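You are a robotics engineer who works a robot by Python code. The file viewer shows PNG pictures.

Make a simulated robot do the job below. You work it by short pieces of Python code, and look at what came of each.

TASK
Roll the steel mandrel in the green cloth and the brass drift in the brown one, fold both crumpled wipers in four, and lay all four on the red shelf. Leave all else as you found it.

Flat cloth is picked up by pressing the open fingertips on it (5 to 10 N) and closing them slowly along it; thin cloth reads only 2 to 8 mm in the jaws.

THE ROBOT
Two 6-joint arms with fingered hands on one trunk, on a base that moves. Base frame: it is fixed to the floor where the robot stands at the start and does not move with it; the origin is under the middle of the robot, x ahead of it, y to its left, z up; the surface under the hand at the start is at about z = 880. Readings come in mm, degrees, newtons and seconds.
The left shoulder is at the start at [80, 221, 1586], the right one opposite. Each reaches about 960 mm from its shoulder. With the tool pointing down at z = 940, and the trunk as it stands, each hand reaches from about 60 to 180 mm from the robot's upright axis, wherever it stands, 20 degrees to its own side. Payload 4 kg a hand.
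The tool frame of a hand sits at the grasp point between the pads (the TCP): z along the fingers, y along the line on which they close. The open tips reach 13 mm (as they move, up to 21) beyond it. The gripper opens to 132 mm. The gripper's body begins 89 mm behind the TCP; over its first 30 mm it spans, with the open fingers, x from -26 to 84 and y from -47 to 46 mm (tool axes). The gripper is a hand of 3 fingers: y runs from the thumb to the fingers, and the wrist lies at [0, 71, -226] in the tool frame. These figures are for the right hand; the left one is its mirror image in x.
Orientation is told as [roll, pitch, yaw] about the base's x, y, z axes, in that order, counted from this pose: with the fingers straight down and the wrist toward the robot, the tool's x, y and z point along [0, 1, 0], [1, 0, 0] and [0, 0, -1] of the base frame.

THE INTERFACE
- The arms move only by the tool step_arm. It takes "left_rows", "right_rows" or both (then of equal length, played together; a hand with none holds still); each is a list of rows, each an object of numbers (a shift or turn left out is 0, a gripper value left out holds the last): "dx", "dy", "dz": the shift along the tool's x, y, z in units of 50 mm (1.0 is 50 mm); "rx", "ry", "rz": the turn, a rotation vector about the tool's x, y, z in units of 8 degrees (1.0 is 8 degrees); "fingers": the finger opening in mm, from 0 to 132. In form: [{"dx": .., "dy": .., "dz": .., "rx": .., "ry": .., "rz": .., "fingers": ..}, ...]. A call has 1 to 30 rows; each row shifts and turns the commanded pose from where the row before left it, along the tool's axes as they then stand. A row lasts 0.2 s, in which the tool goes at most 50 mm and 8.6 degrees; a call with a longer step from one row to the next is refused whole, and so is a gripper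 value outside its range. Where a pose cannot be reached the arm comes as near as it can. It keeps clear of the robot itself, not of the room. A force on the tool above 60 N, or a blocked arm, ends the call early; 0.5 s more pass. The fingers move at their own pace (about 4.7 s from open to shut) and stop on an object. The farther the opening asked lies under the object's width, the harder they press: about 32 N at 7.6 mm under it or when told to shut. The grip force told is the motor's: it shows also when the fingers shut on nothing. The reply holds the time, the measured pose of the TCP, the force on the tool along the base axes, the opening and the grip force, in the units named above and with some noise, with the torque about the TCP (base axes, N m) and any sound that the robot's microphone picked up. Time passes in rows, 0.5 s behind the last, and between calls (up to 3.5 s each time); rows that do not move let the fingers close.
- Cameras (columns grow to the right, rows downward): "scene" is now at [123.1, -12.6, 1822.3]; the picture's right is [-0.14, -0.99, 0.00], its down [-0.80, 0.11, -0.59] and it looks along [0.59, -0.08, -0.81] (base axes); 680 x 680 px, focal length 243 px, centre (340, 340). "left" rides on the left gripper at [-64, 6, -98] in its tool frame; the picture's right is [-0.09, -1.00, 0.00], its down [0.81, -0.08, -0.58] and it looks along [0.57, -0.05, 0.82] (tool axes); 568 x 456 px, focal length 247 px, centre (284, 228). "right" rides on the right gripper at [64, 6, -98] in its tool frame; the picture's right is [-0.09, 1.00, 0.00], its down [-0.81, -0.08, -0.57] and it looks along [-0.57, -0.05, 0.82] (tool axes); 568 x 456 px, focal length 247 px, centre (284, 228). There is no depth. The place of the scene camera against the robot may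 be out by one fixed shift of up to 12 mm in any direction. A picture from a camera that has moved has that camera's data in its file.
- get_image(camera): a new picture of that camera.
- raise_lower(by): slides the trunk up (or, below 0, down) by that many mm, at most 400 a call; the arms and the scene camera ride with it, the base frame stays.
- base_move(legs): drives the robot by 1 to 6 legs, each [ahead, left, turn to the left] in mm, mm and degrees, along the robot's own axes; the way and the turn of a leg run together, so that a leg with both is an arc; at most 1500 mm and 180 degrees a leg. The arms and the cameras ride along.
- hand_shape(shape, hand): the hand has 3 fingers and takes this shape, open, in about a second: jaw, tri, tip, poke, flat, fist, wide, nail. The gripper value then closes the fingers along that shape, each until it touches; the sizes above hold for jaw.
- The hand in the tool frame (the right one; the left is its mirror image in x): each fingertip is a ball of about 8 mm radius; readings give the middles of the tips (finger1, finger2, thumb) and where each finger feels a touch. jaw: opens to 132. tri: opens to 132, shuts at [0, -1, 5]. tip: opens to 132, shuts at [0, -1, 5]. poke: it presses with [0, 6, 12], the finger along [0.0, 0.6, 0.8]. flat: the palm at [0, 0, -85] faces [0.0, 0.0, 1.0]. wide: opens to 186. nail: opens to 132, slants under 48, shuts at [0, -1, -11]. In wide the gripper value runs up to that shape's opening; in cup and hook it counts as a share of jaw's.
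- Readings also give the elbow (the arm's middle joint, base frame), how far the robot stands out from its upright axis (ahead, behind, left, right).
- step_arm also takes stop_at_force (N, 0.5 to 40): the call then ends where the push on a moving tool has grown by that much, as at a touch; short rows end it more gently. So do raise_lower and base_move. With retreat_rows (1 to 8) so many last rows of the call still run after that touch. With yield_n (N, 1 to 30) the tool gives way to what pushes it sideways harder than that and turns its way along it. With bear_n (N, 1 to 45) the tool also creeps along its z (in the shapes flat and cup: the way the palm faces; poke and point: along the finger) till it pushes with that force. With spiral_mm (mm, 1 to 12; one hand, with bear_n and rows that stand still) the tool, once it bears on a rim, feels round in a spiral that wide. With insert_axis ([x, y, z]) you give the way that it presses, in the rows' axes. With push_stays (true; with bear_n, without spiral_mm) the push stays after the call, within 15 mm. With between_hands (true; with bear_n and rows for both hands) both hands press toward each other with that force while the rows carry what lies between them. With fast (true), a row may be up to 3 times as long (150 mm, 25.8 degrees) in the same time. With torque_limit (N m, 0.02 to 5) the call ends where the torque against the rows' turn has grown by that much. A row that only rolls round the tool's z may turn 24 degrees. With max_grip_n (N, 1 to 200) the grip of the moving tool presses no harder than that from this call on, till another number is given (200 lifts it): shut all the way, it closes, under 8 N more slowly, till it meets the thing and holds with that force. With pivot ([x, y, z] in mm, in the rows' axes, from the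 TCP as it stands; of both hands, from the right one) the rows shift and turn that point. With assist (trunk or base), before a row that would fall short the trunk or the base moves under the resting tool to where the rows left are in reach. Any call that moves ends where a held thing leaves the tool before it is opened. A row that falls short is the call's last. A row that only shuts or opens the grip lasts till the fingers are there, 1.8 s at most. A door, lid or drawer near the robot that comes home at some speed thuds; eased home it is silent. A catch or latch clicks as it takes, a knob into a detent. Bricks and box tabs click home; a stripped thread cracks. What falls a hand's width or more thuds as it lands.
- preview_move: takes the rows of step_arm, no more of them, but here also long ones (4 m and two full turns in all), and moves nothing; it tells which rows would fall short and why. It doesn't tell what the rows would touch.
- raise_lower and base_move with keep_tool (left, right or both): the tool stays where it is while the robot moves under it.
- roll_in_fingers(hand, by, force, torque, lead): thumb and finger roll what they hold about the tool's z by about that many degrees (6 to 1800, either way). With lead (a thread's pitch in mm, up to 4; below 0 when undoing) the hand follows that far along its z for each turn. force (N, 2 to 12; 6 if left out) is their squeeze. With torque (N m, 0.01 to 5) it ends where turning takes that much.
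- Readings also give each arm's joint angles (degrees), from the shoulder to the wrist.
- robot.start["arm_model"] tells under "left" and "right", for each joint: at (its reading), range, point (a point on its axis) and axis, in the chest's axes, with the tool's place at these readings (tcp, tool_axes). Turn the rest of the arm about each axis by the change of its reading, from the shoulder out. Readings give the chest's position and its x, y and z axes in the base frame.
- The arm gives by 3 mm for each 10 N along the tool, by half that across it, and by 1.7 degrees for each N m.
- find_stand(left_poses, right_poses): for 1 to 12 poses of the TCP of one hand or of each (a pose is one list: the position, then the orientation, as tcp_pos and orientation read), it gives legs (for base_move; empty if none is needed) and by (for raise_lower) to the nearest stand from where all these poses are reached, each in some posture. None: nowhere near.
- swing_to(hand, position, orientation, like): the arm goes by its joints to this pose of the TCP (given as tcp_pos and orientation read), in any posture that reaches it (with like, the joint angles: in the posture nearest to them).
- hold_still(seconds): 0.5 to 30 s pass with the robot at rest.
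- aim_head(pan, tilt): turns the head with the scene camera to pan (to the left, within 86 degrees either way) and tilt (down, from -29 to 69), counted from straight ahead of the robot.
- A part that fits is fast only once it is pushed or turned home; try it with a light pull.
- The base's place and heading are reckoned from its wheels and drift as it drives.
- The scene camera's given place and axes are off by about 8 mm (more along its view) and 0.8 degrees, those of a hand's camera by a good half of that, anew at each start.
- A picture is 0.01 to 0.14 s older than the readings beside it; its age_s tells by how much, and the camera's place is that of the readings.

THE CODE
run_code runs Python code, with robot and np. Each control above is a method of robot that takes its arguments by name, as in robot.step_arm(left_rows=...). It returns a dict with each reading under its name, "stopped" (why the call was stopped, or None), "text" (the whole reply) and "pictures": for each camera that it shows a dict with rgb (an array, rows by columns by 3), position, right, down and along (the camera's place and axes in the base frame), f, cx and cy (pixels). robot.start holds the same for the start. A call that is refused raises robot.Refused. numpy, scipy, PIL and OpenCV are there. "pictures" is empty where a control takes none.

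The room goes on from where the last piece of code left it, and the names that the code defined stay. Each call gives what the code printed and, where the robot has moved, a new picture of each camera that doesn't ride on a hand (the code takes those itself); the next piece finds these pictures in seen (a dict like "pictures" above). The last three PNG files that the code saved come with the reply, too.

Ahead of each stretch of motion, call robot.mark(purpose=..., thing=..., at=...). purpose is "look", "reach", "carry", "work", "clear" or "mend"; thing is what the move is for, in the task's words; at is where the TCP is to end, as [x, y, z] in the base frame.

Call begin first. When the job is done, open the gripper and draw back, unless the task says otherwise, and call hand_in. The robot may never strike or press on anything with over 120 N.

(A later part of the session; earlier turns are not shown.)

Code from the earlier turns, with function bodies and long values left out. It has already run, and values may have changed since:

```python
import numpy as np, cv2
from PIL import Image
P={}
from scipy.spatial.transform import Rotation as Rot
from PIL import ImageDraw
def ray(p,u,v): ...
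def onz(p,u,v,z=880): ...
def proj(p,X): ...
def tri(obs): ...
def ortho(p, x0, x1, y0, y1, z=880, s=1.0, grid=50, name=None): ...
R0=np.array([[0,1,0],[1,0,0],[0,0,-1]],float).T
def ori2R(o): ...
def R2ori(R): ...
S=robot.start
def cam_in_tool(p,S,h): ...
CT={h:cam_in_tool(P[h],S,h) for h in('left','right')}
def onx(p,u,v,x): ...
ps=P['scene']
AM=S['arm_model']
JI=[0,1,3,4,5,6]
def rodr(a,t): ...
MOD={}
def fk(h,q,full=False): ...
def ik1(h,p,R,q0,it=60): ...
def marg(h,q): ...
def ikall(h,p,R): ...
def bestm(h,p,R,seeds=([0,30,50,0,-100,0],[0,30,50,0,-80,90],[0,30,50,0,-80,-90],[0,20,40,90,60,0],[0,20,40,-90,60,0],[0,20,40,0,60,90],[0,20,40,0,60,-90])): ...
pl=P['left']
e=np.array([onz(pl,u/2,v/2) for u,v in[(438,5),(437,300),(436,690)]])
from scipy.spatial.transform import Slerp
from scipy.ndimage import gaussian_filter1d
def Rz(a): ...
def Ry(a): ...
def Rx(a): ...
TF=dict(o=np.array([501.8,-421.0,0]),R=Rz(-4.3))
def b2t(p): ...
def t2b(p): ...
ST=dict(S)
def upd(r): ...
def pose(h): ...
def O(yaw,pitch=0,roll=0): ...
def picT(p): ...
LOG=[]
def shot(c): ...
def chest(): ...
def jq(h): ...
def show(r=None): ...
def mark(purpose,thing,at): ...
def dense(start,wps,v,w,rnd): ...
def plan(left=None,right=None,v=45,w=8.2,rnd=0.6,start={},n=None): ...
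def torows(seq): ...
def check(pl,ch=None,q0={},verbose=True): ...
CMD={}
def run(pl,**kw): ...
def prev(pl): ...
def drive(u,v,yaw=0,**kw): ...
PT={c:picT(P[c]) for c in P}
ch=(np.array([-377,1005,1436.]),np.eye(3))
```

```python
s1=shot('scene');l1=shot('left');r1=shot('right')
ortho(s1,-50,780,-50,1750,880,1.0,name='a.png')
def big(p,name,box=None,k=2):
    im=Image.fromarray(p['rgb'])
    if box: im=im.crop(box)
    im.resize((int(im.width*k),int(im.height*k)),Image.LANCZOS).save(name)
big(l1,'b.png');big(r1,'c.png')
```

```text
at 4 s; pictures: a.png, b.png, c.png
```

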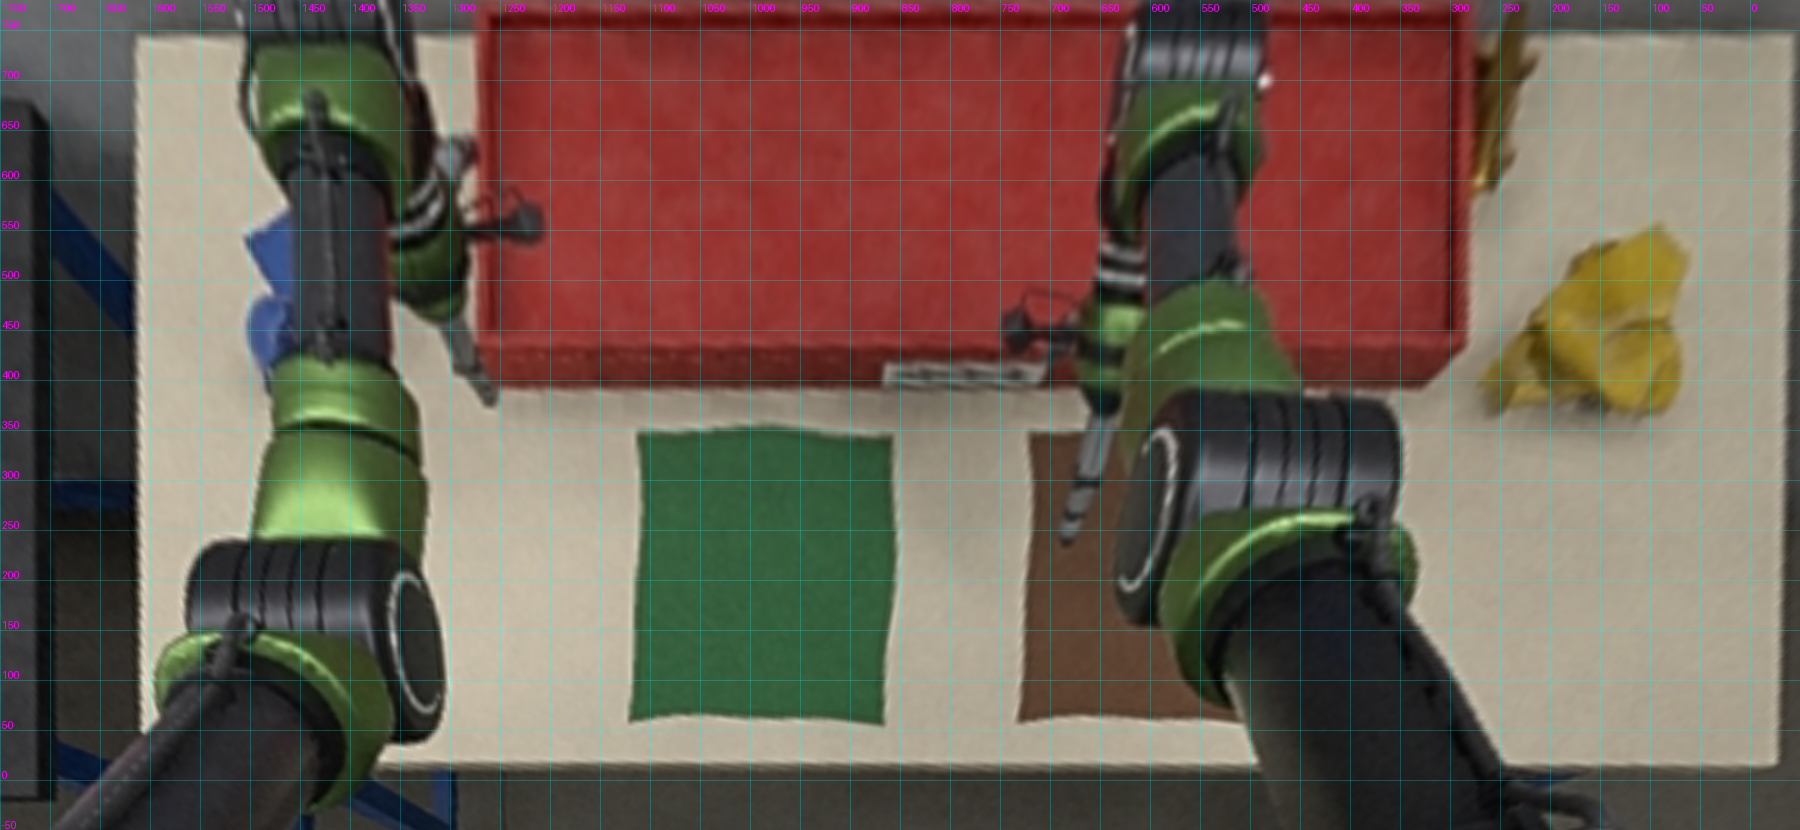

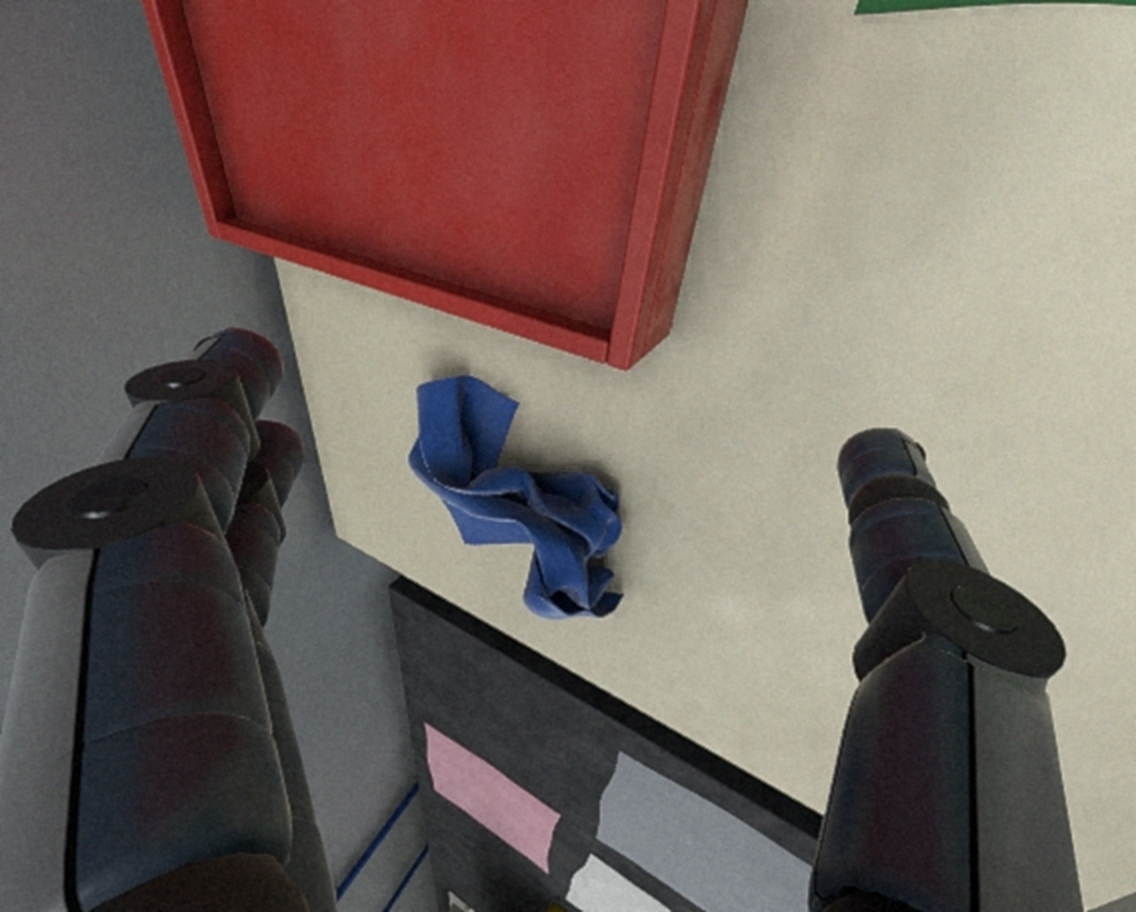

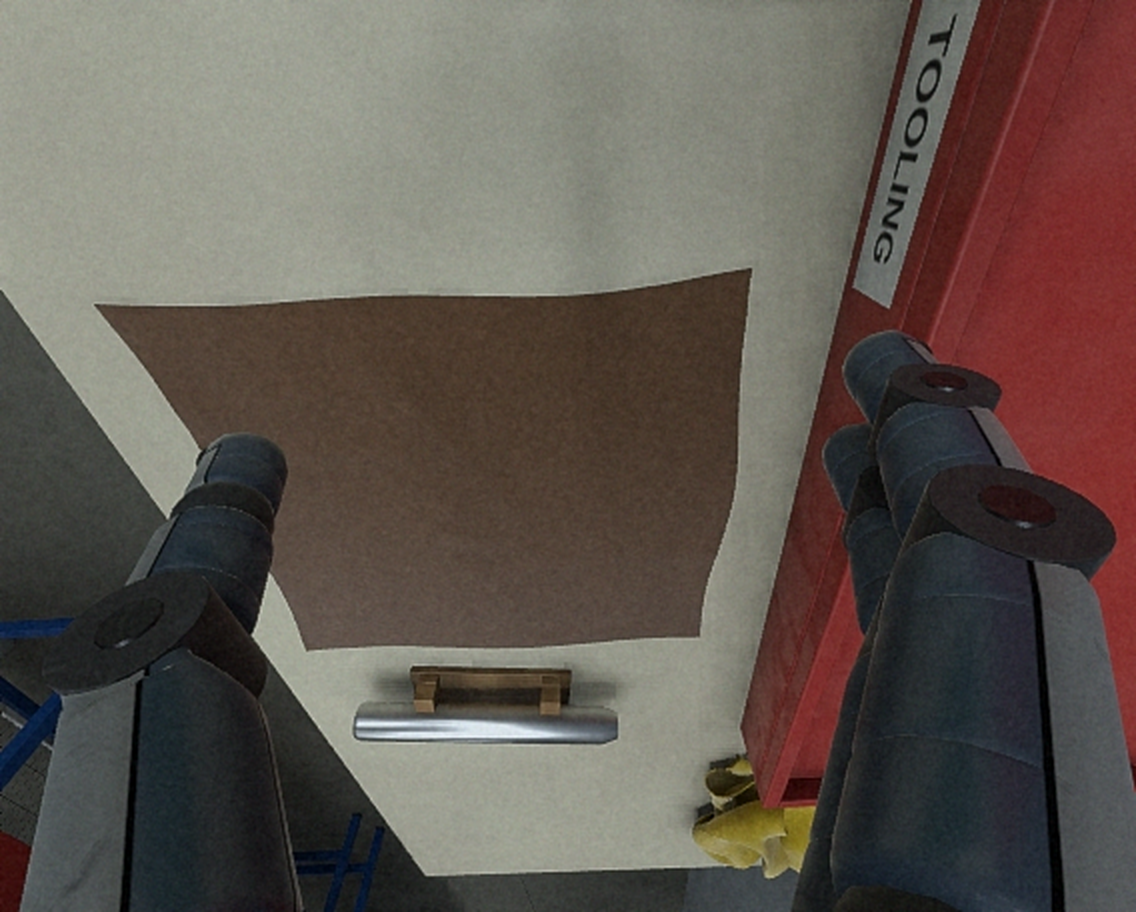

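```python
np.set_printoptions(precision=1,suppress=True)
print('brown',[onz(r1,u/2,v/2) for u,v in[(95,304),(752,268),(700,636),(307,650)]])
print('table',[onz(r1,u/2,v/2) for u,v in[(0,290),(426,876)]], 'rest',[onz(r1,u/2,v/2) for u,v in[(412,667),(571,669)]])
print('green fl',onz(l1,856/2,14/2),'shelf',onz(l1,670/2,335/2),onz(r1,741/2,728/2),'tablecorner',onz(l1,336/2,538/2))
for z in(900,910,920,930): print(z,onz(r1,355/2,722/2,z),onz(r1,617/2,726/2,z), onz(PT['scene'],295+165/8,260+900/8,z),onz(PT['scene'],295+202/8,260+620/8,z))
print('scene0 brown',[onz(PT['scene'],u/4,230+v/4) for u,v in[(973,628),(1227,405),(1215,617)]])
d1=ray(r1,245,703/2);d2=ray(r1,245,743/2);print('dia',np.arccos(d1@d2)*np.linalg.norm(onz(r1,245,361,915)-r1['position']))
big(r1,'a.png',(160,310,330,390),8)
big(l1,'b.png',(190,170,330,320),7)
```

```text
brown [array([ 32.2, 737.3, 880. ]), array([324.9, 729.1, 880. ]), array([321.1, 468. , 880. ]), array([ 26.3, 473.9, 880. ])]
table [array([ -5.9, 746.7, 880. ]), array([-12. , -43.4, 880. ])] rest [array([ 99.6, 445.6, 880. ]), array([223.3, 433.1, 880. ])]
green fl [ 324.8 1110.5  880. ] shelf [ 366.1 1247.4  880. ] [367.  329.3 880. ] tablecorner [ 711.8 1602.6  880. ]
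900 [ 47.5 404.9 900. ] [256.5 382.2 900. ] [102.8 448.9 900. ] [289.7 425.5 900. ]
910 [ 57.6 424.2 910. ] [256.2 402.6 910. ] [ 97.3 448.2 910. ] [282.1 425.  910. ]
920 [ 67.7 443.4 920. ] [255.9 422.9 920. ] [ 91.7 447.4 920. ] [274.5 424.5 920. ]
930 [ 77.8 462.6 930. ] [255.7 443.3 930. ] [ 86.2 446.7 930. ] [267. 424. 930.]
scene0 brown [array([ 65.1, 755.6, 880. ]), array([348. , 492.5, 880. ]), array([ 60.7, 501.3, 880. ])]
dia 26.110011978001957
at 4 s; pictures: a.png, b.png
```

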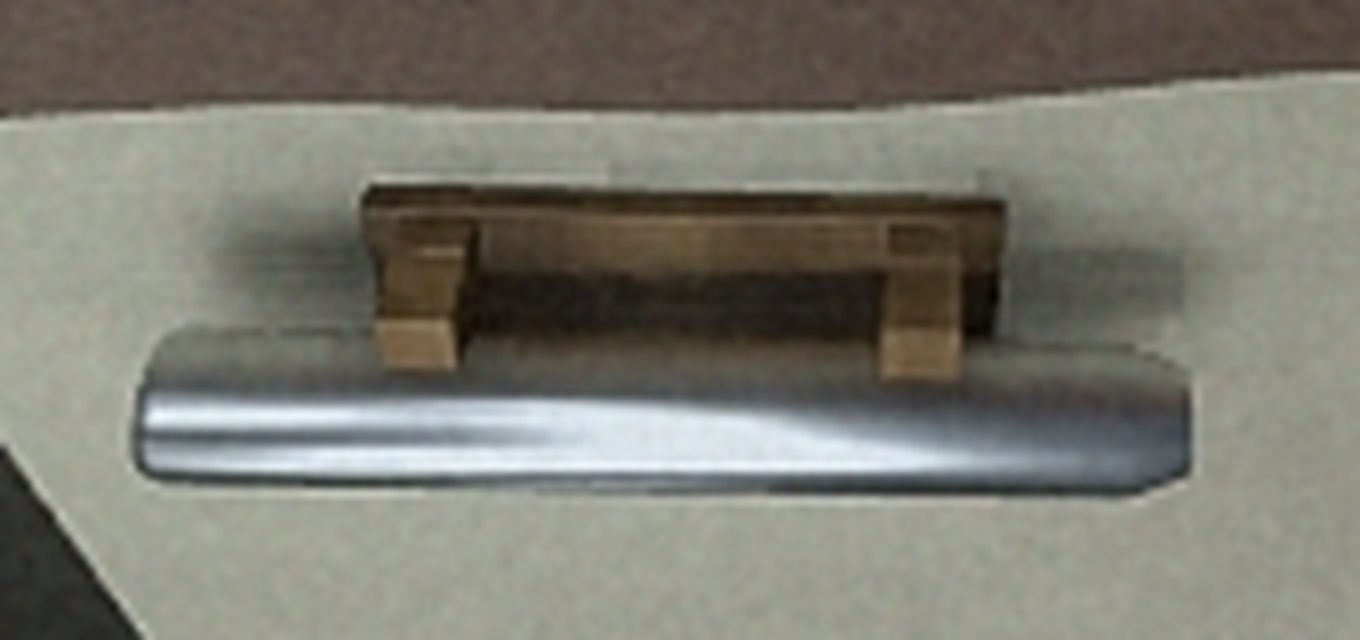

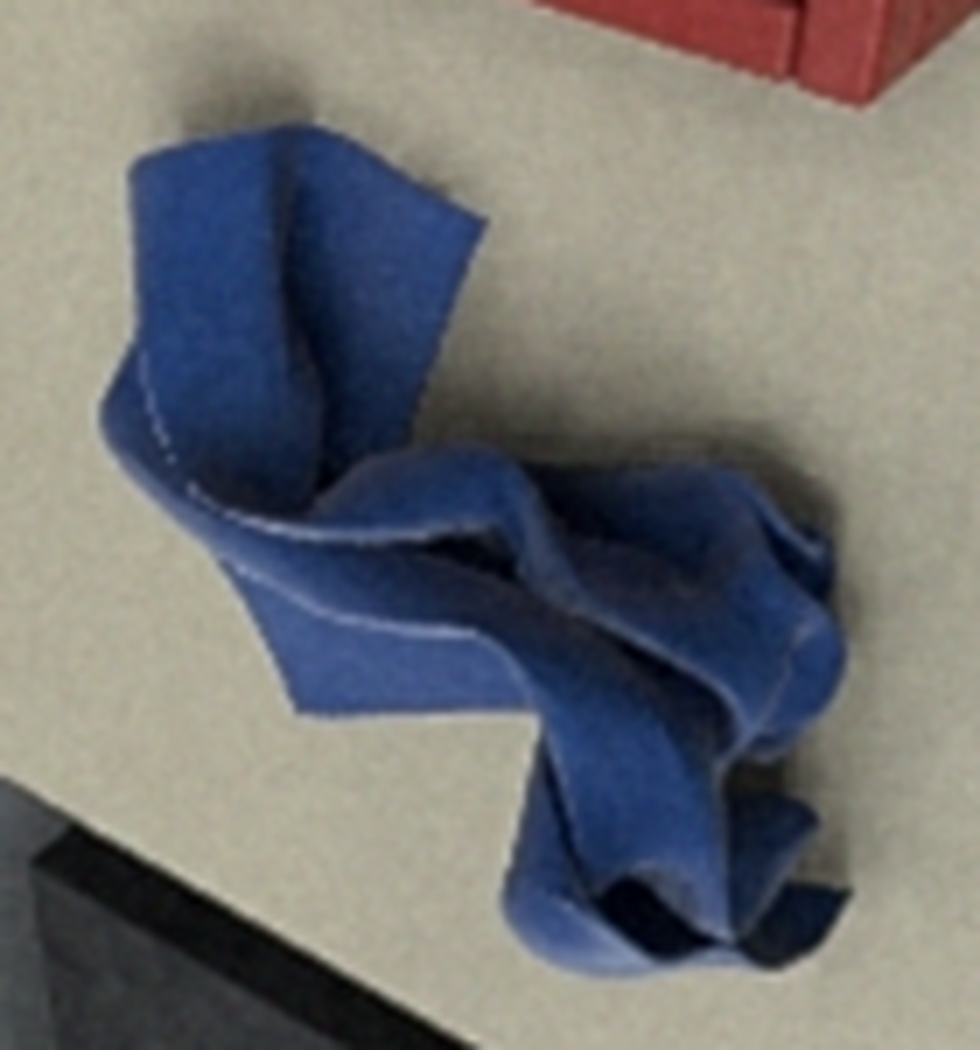

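```python
def OT(yaw,tilt=0,side=0): return Rx(side)@Ry(-tilt)@O(yaw)   # tilt: tips forward; side: tips to the left
pl=plan(right=[([225,640,1060],OT(35,20),110),([160,412,1140],OT(84,0),60)],
        left=[([330,1225,1100],OT(-50,30),110),([300,1240,1150],OT(-110,18),80),([280,1250,1160],OT(-170,0),45)],w=8.3)
check(pl);prev(pl)
```

```text
left rows 25 err 7.4 margin 0.0 jump 9 qend [   3   26   90   -4  -76 -172] wrist [ 211. 1238. 1381.]
right rows 25 err 22.9 margin 0.0 jump 11 qend [  32   29   81  -36  -91 -122] wrist [ 168.  482. 1361.]
arm gap 451
right hand would fall short: row 3, 4, 5, 6, 7, 8, 9, 10, 11, 12, 13, 14, 15, 16, 17, 18, 19, 20, 21, 22, 23 (row 3: joint 5 at its end (1 is at the shoulder); short by 6.0 mm and 2.0 degrees; another posture of the arm reaches the last pose; with assist the robot looks for a place from which the rows are in reach)
left fingertips at the last pose, as now bent (base frame): [[799.0, 811.0, 1155.0], [802.0, 787.0, 1155.0], [949.0, 814.0, 1156.0]]
right fingertips at the last pose, as now bent (base frame): [[692.0, 55.0, 1137.0], [715.0, 51.0, 1137.0], [677.0, -94.0, 1138.0]]
at 4 s; pictures: scene
```

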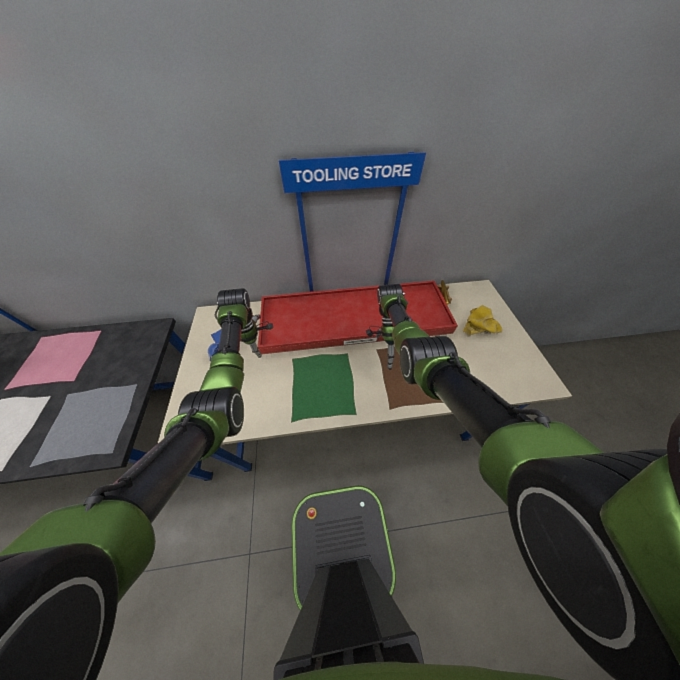

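```python
pl=plan(right=[([262,670,1012],OT(12,22),120),([215,520,1070],OT(55,20),90),([160,412,1140],OT(84,0),60)],
        left=[([330,1225,1100],OT(-50,30),110),([300,1230,1150],OT(-110,18),80),([280,1235,1160],OT(-160,0),45)],w=8.3)
check(pl);prev(pl)
```

```text
left rows 23 err 0.0 margin 9.9 jump 9 qend [   0   26   90  -13  -78 -162] wrist [ 214. 1211. 1381.]
right rows 23 err 0.0 margin 0.8 jump 11 qend [  32   29   81  -36  -91 -122] wrist [ 168.  482. 1361.]
arm gap 458
right hand would fall short: row 3, 4 (row 3: joint 5 at its end (1 is at the shoulder); short by 8.0 mm and 3.0 degrees; another posture of the arm reaches the last pose; with assist the robot looks for a place from which the rows are in reach)
left fingertips at the last pose, as now bent (base frame): [[798.0, 783.0, 1155.0], [805.0, 760.0, 1155.0], [945.0, 812.0, 1156.0]]
right fingertips at the last pose, as now bent (base frame): [[692.0, 55.0, 1137.0], [715.0, 51.0, 1137.0], [677.0, -94.0, 1139.0]]
at 4 s; pictures: scene
```

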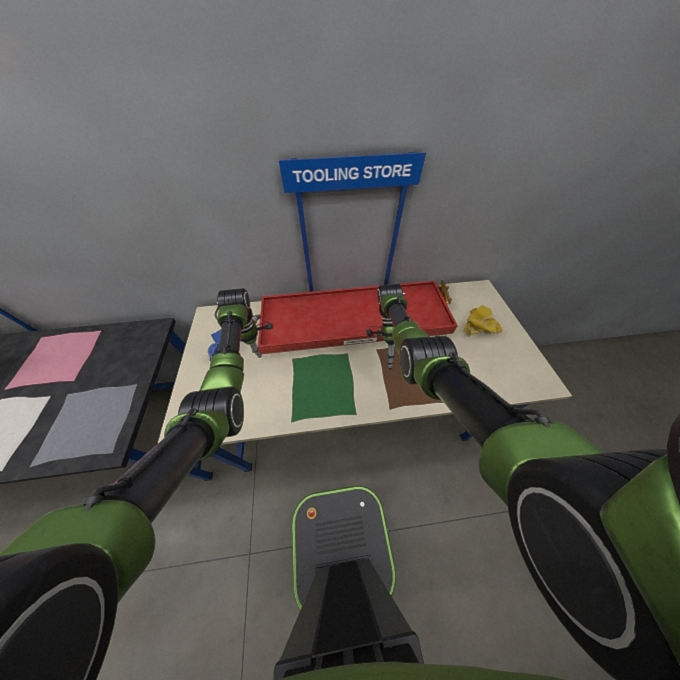

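```python
pl=plan(right=[([295,680,1012],OT(10,24),120),([225,520,1070],OT(55,22),90),([160,412,1140],OT(84,0),60)],
        left=[([330,1225,1100],OT(-50,30),110),([300,1230,1150],OT(-110,18),80),([280,1235,1160],OT(-160,0),45)],w=8.3)
check(pl)
mark('reach','steel mandrel',[160,412,990])
run(pl)
r2=shot('right');l2=shot('left')
show(robot.raise_lower(by=-150))
r3=shot('right');l3=shot('left');s2=shot('scene')
print(ST['left_fingertips'],ST['right_fingertips'])
big(r2,'a.png');big(r3,'b.png');big(l3,'c.png')
```

```text
left rows 23 err 0.0 margin 9.9 jump 9 qend [   0   26   90  -13  -78 -162] wrist [ 214. 1211. 1381.]
right rows 23 err 0.0 margin 2.5 jump 11 qend [  32   29   81  -36  -91 -122] wrist [ 168.  482. 1361.]
arm gap 457
t 9.6 stopped: None
left [ 279.3 1236.8 1160.2] [   0.1    0.  -159.9] open 44.9 grip 0.2 F [0.3, -0.4, 0.0] q [   0   25   92  -12  -79 -162]
right [ 157.8  413.9 1142.5] [-0.1 -0.2 83.8] open 59.8 grip 0.1 F [0.0, -0.1, -0.2] q [  32   28   84  -35  -92 -123]
chest [-380.3  985.7 1586.1] 0.6
t 12.2 stopped: None
left [ 278.8 1236.6 1010.6] [   0.1    0.  -159.9] open 44.9 grip 0.2 F [0.2, -0.4, 0.8] q [   0   25   92  -12  -79 -162]
right [157.9 414.1 992.7] [-0.1 -0.2 83.8] open 59.8 grip 0.0 F [-0.5, -0.4, -0.4] q [  32   29   84  -35  -92 -123]
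chest [-380.8  985.8 1436.5] 0.6
[[-12.3, 30.2, 5.0], [11.9, 30.6, 4.4], [-0.1, -31.7, 4.5]] [[12.2, 37.6, 5.4], [-11.4, 37.8, 5.2], [0.4, -39.5, 4.2]]
at 12 s; pictures: scene, a.png, b.png, c.png
```

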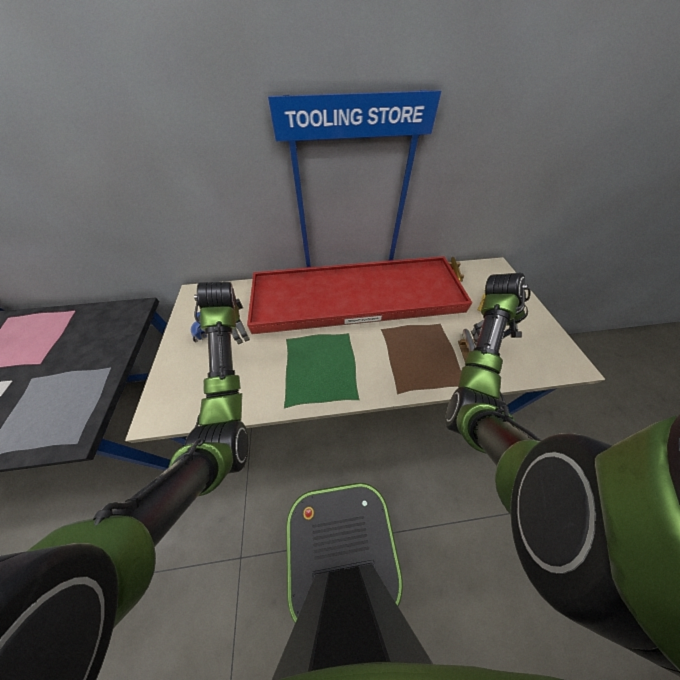

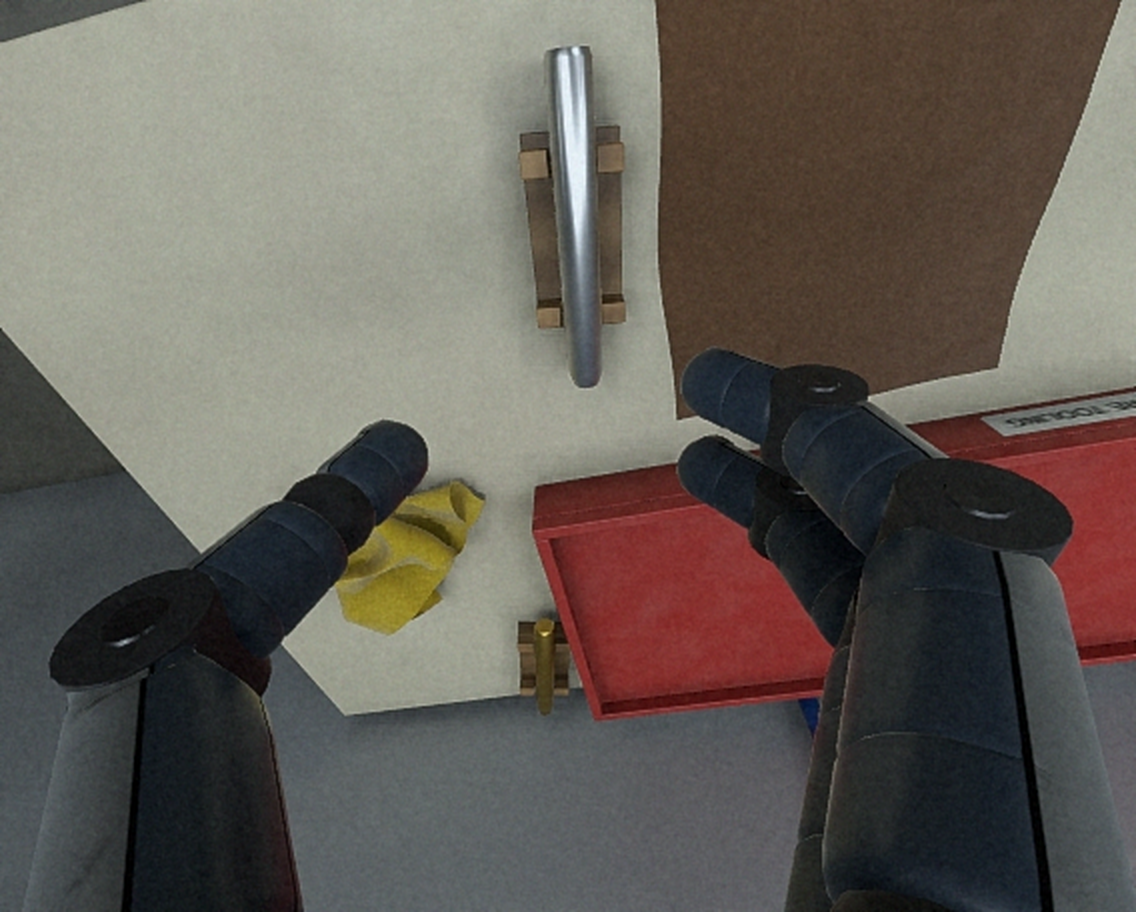

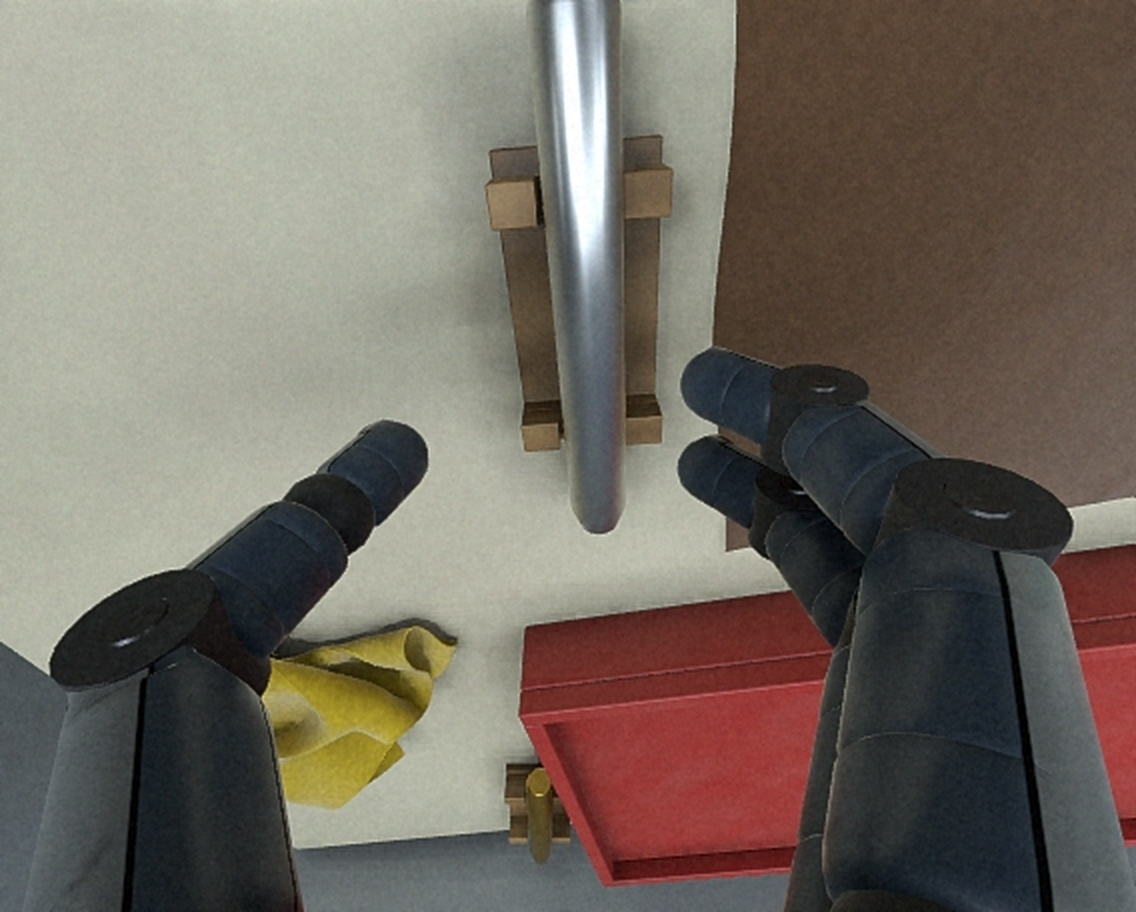

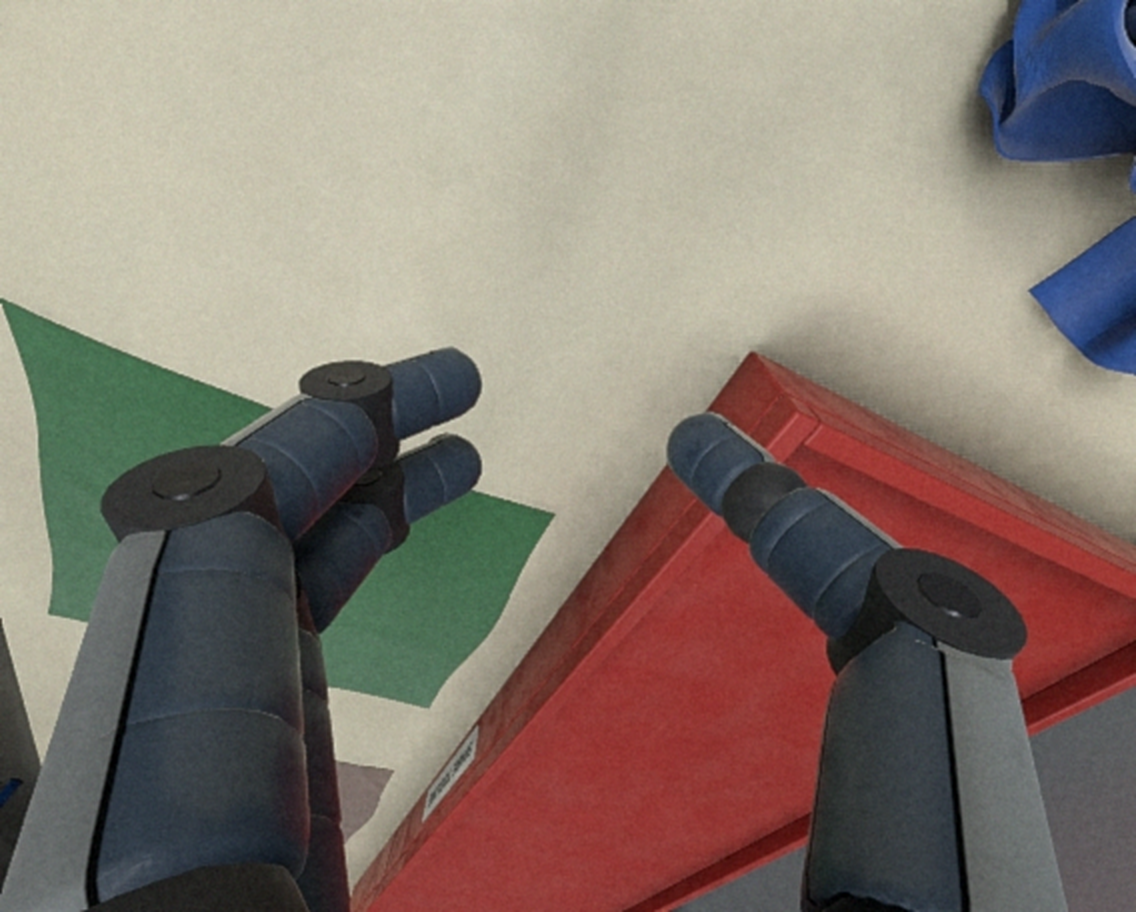

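```python
def T2(*obs):
    X,e=tri([(p,u/2,v/2) for p,u,v in obs]);return X,np.abs(np.array(e)).max()
print('brown far right',T2((r1,700,636),(r2,677,419),(r3,725,551)))
print('brown far left',T2((r1,752,268),(r2,998,367)))
print('shelf corner bottom',T2((r1,741,728),(r2,536,487),(r3,526,627)))
print('shelf corner top',T2((r1,766,808),(r2,533,531),(r3,521,717)))
print('shelf far top',T2((r2,596,720),(r3,607,885)))
print('shelf left bottom',T2((l1,670,335),(l3,754,351)),'top',T2((l1,628,370),(l3,808,408)))
print('green fl',T2((l1,856,14),(l3,555,514)))
print('mandrel far',T2((r1,617,726),(r2,586,377),(r3,599,517)))
print('mandrel near',T2((r1,355,722),(r2,569,50)))
print('post',T2((r2,535,164),(r3,512,205)),T2((r2,611,156),(r3,648,192)))
print('drift near',T2((r2,544,626),(r3,539,780)),'far',T2((r2,546,709),(r3,541,855)))
print('green',[onz(l3,u/2,v/2) for u,v in[(2,298),(555,514),(430,708),(48,613)]])
for p,a,b,v in[(r2,552,597,170),(r3,541,623,190),(r3,560,625,400)]:
    X=onz(p,(a+b)/4,v/2,912);print(X,np.arccos(ray(p,a/2,v/2)@ray(p,b/2,v/2))*np.linalg.norm(X-p['position']))
for nm,u,v,x in[('f1 dist',822,382,22),('f1 mid',978,503,24),('th mid',130,622,12)]:
    print(nm,onx(CT['right'],u/2,v/2,x))
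```

```text
brown far right (array([320.8, 475.3, 886.7]), np.float64(1.2))
brown far left (array([326.3, 728.7, 881. ]), np.float64(2.0))
shelf corner bottom (array([365. , 343.8, 888.8]), np.float64(1.3))
shelf corner top (array([365.7, 344.5, 947.6]), np.float64(0.7))
shelf far top (array([673.6, 344.9, 948.2]), np.float64(0.8))
shelf left bottom (array([ 366.8, 1245.8,  888.9]), np.float64(3.6)) top (array([ 369.2, 1247.6,  943.3]), np.float64(5.6))
green fl (array([ 326. , 1112.6,  889.2]), np.float64(3.4))
mandrel far (array([256.1, 409.4, 913.5]), np.float64(0.8))
mandrel near (array([ 68.1, 434.9, 916.3]), np.float64(5.3))
post (array([118.1, 403.5, 905.4]), np.float64(0.1)) (array([121.4, 447.1, 920.5]), np.float64(0.5))
drift near (array([539.1, 311.9, 910.8]), np.float64(0.5)) far (array([700.2, 276.4, 914.4]), np.float64(0.0))
green [array([  45.7, 1117. ,  880. ]), array([ 331.3, 1105.7,  880. ]), array([326.8, 849.5, 880. ]), array([ 37.3, 858.6, 880. ])]
[125.  425.6 912. ] 26.04851338870238
[117.6 427.7 912. ] 26.386028751143073
[193.9 417.8 912. ] 26.710838801339367
f1 dist [ 22.   46.3 -22.4]
f1 mid [ 24.   48.8 -56.9]
th mid [ 12.  -59.6 -56.3]
at 12 s; pictures: none, as the robot has not moved
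```

```python
# observations in 2x pixel units
OBS={
'bfr':[(r1,700,636),(r2,677,419),(r3,725,551)],
'bfl':[(r1,752,268),(r2,998,367),(l3,393,770)],
'scb':[(r1,741,728),(r2,536,487),(r3,526,627)],
'sct':[(r1,766,808),(r2,533,531),(r3,521,717)],
'sft':[(r2,596,720),(r3,607,885)],
'slb':[(l1,670,335),(l3,754,351)],
'gfl':[(l1,856,14),(l3,555,514)],
}
big(l2,'a.png');big(s2,'b.png',(100,230,630,460),3.5)
def tips_overlay(p,h,box,k=5):
    q=cam_in_tool_T(p,h);im=Image.fromarray(p['rgb']).crop(box);im=im.resize((im.width*k,im.height*k),Image.LANCZOS);d=ImageDraw.Draw(im)
    for t in p['st'][h+'_fingertips']:
        t=np.array(t);c=t-q['position'];n=c/np.linalg.norm(c);a=np.cross(n,[1,0,0]);a/=np.linalg.norm(a);b=np.cross(n,a)
        pts=(proj(q,np.array([t+8*(a*np.cos(x)+b*np.sin(x)) for x in np.linspace(0,6.3,40)]))-box[:2])*k
        d.line([tuple(x) for x in pts],fill=(255,0,0))
    return im
def cam_in_tool_T(p,h):
    t=b2t(p['st'][h+'_tcp_pos']);R=TF['R'].T@ori2R(p['st'][h+'_orientation']);q=dict(p);q['position']=R.T@(p['position']-t)
    for k in('right','down','along'): q[k]=R.T@p[k]
    return q
a=tips_overlay(r2,'right',(150,160,430,270),6);b=tips_overlay(l3,'left',(150,160,430,270),6)
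W=Image.new('RGB',(a.width,a.height*2));W.paste(a,(0,0));W.paste(b,(0,a.height));W.save('c.png')
```

```text
at 12 s; pictures: a.png, b.png, c.png
```

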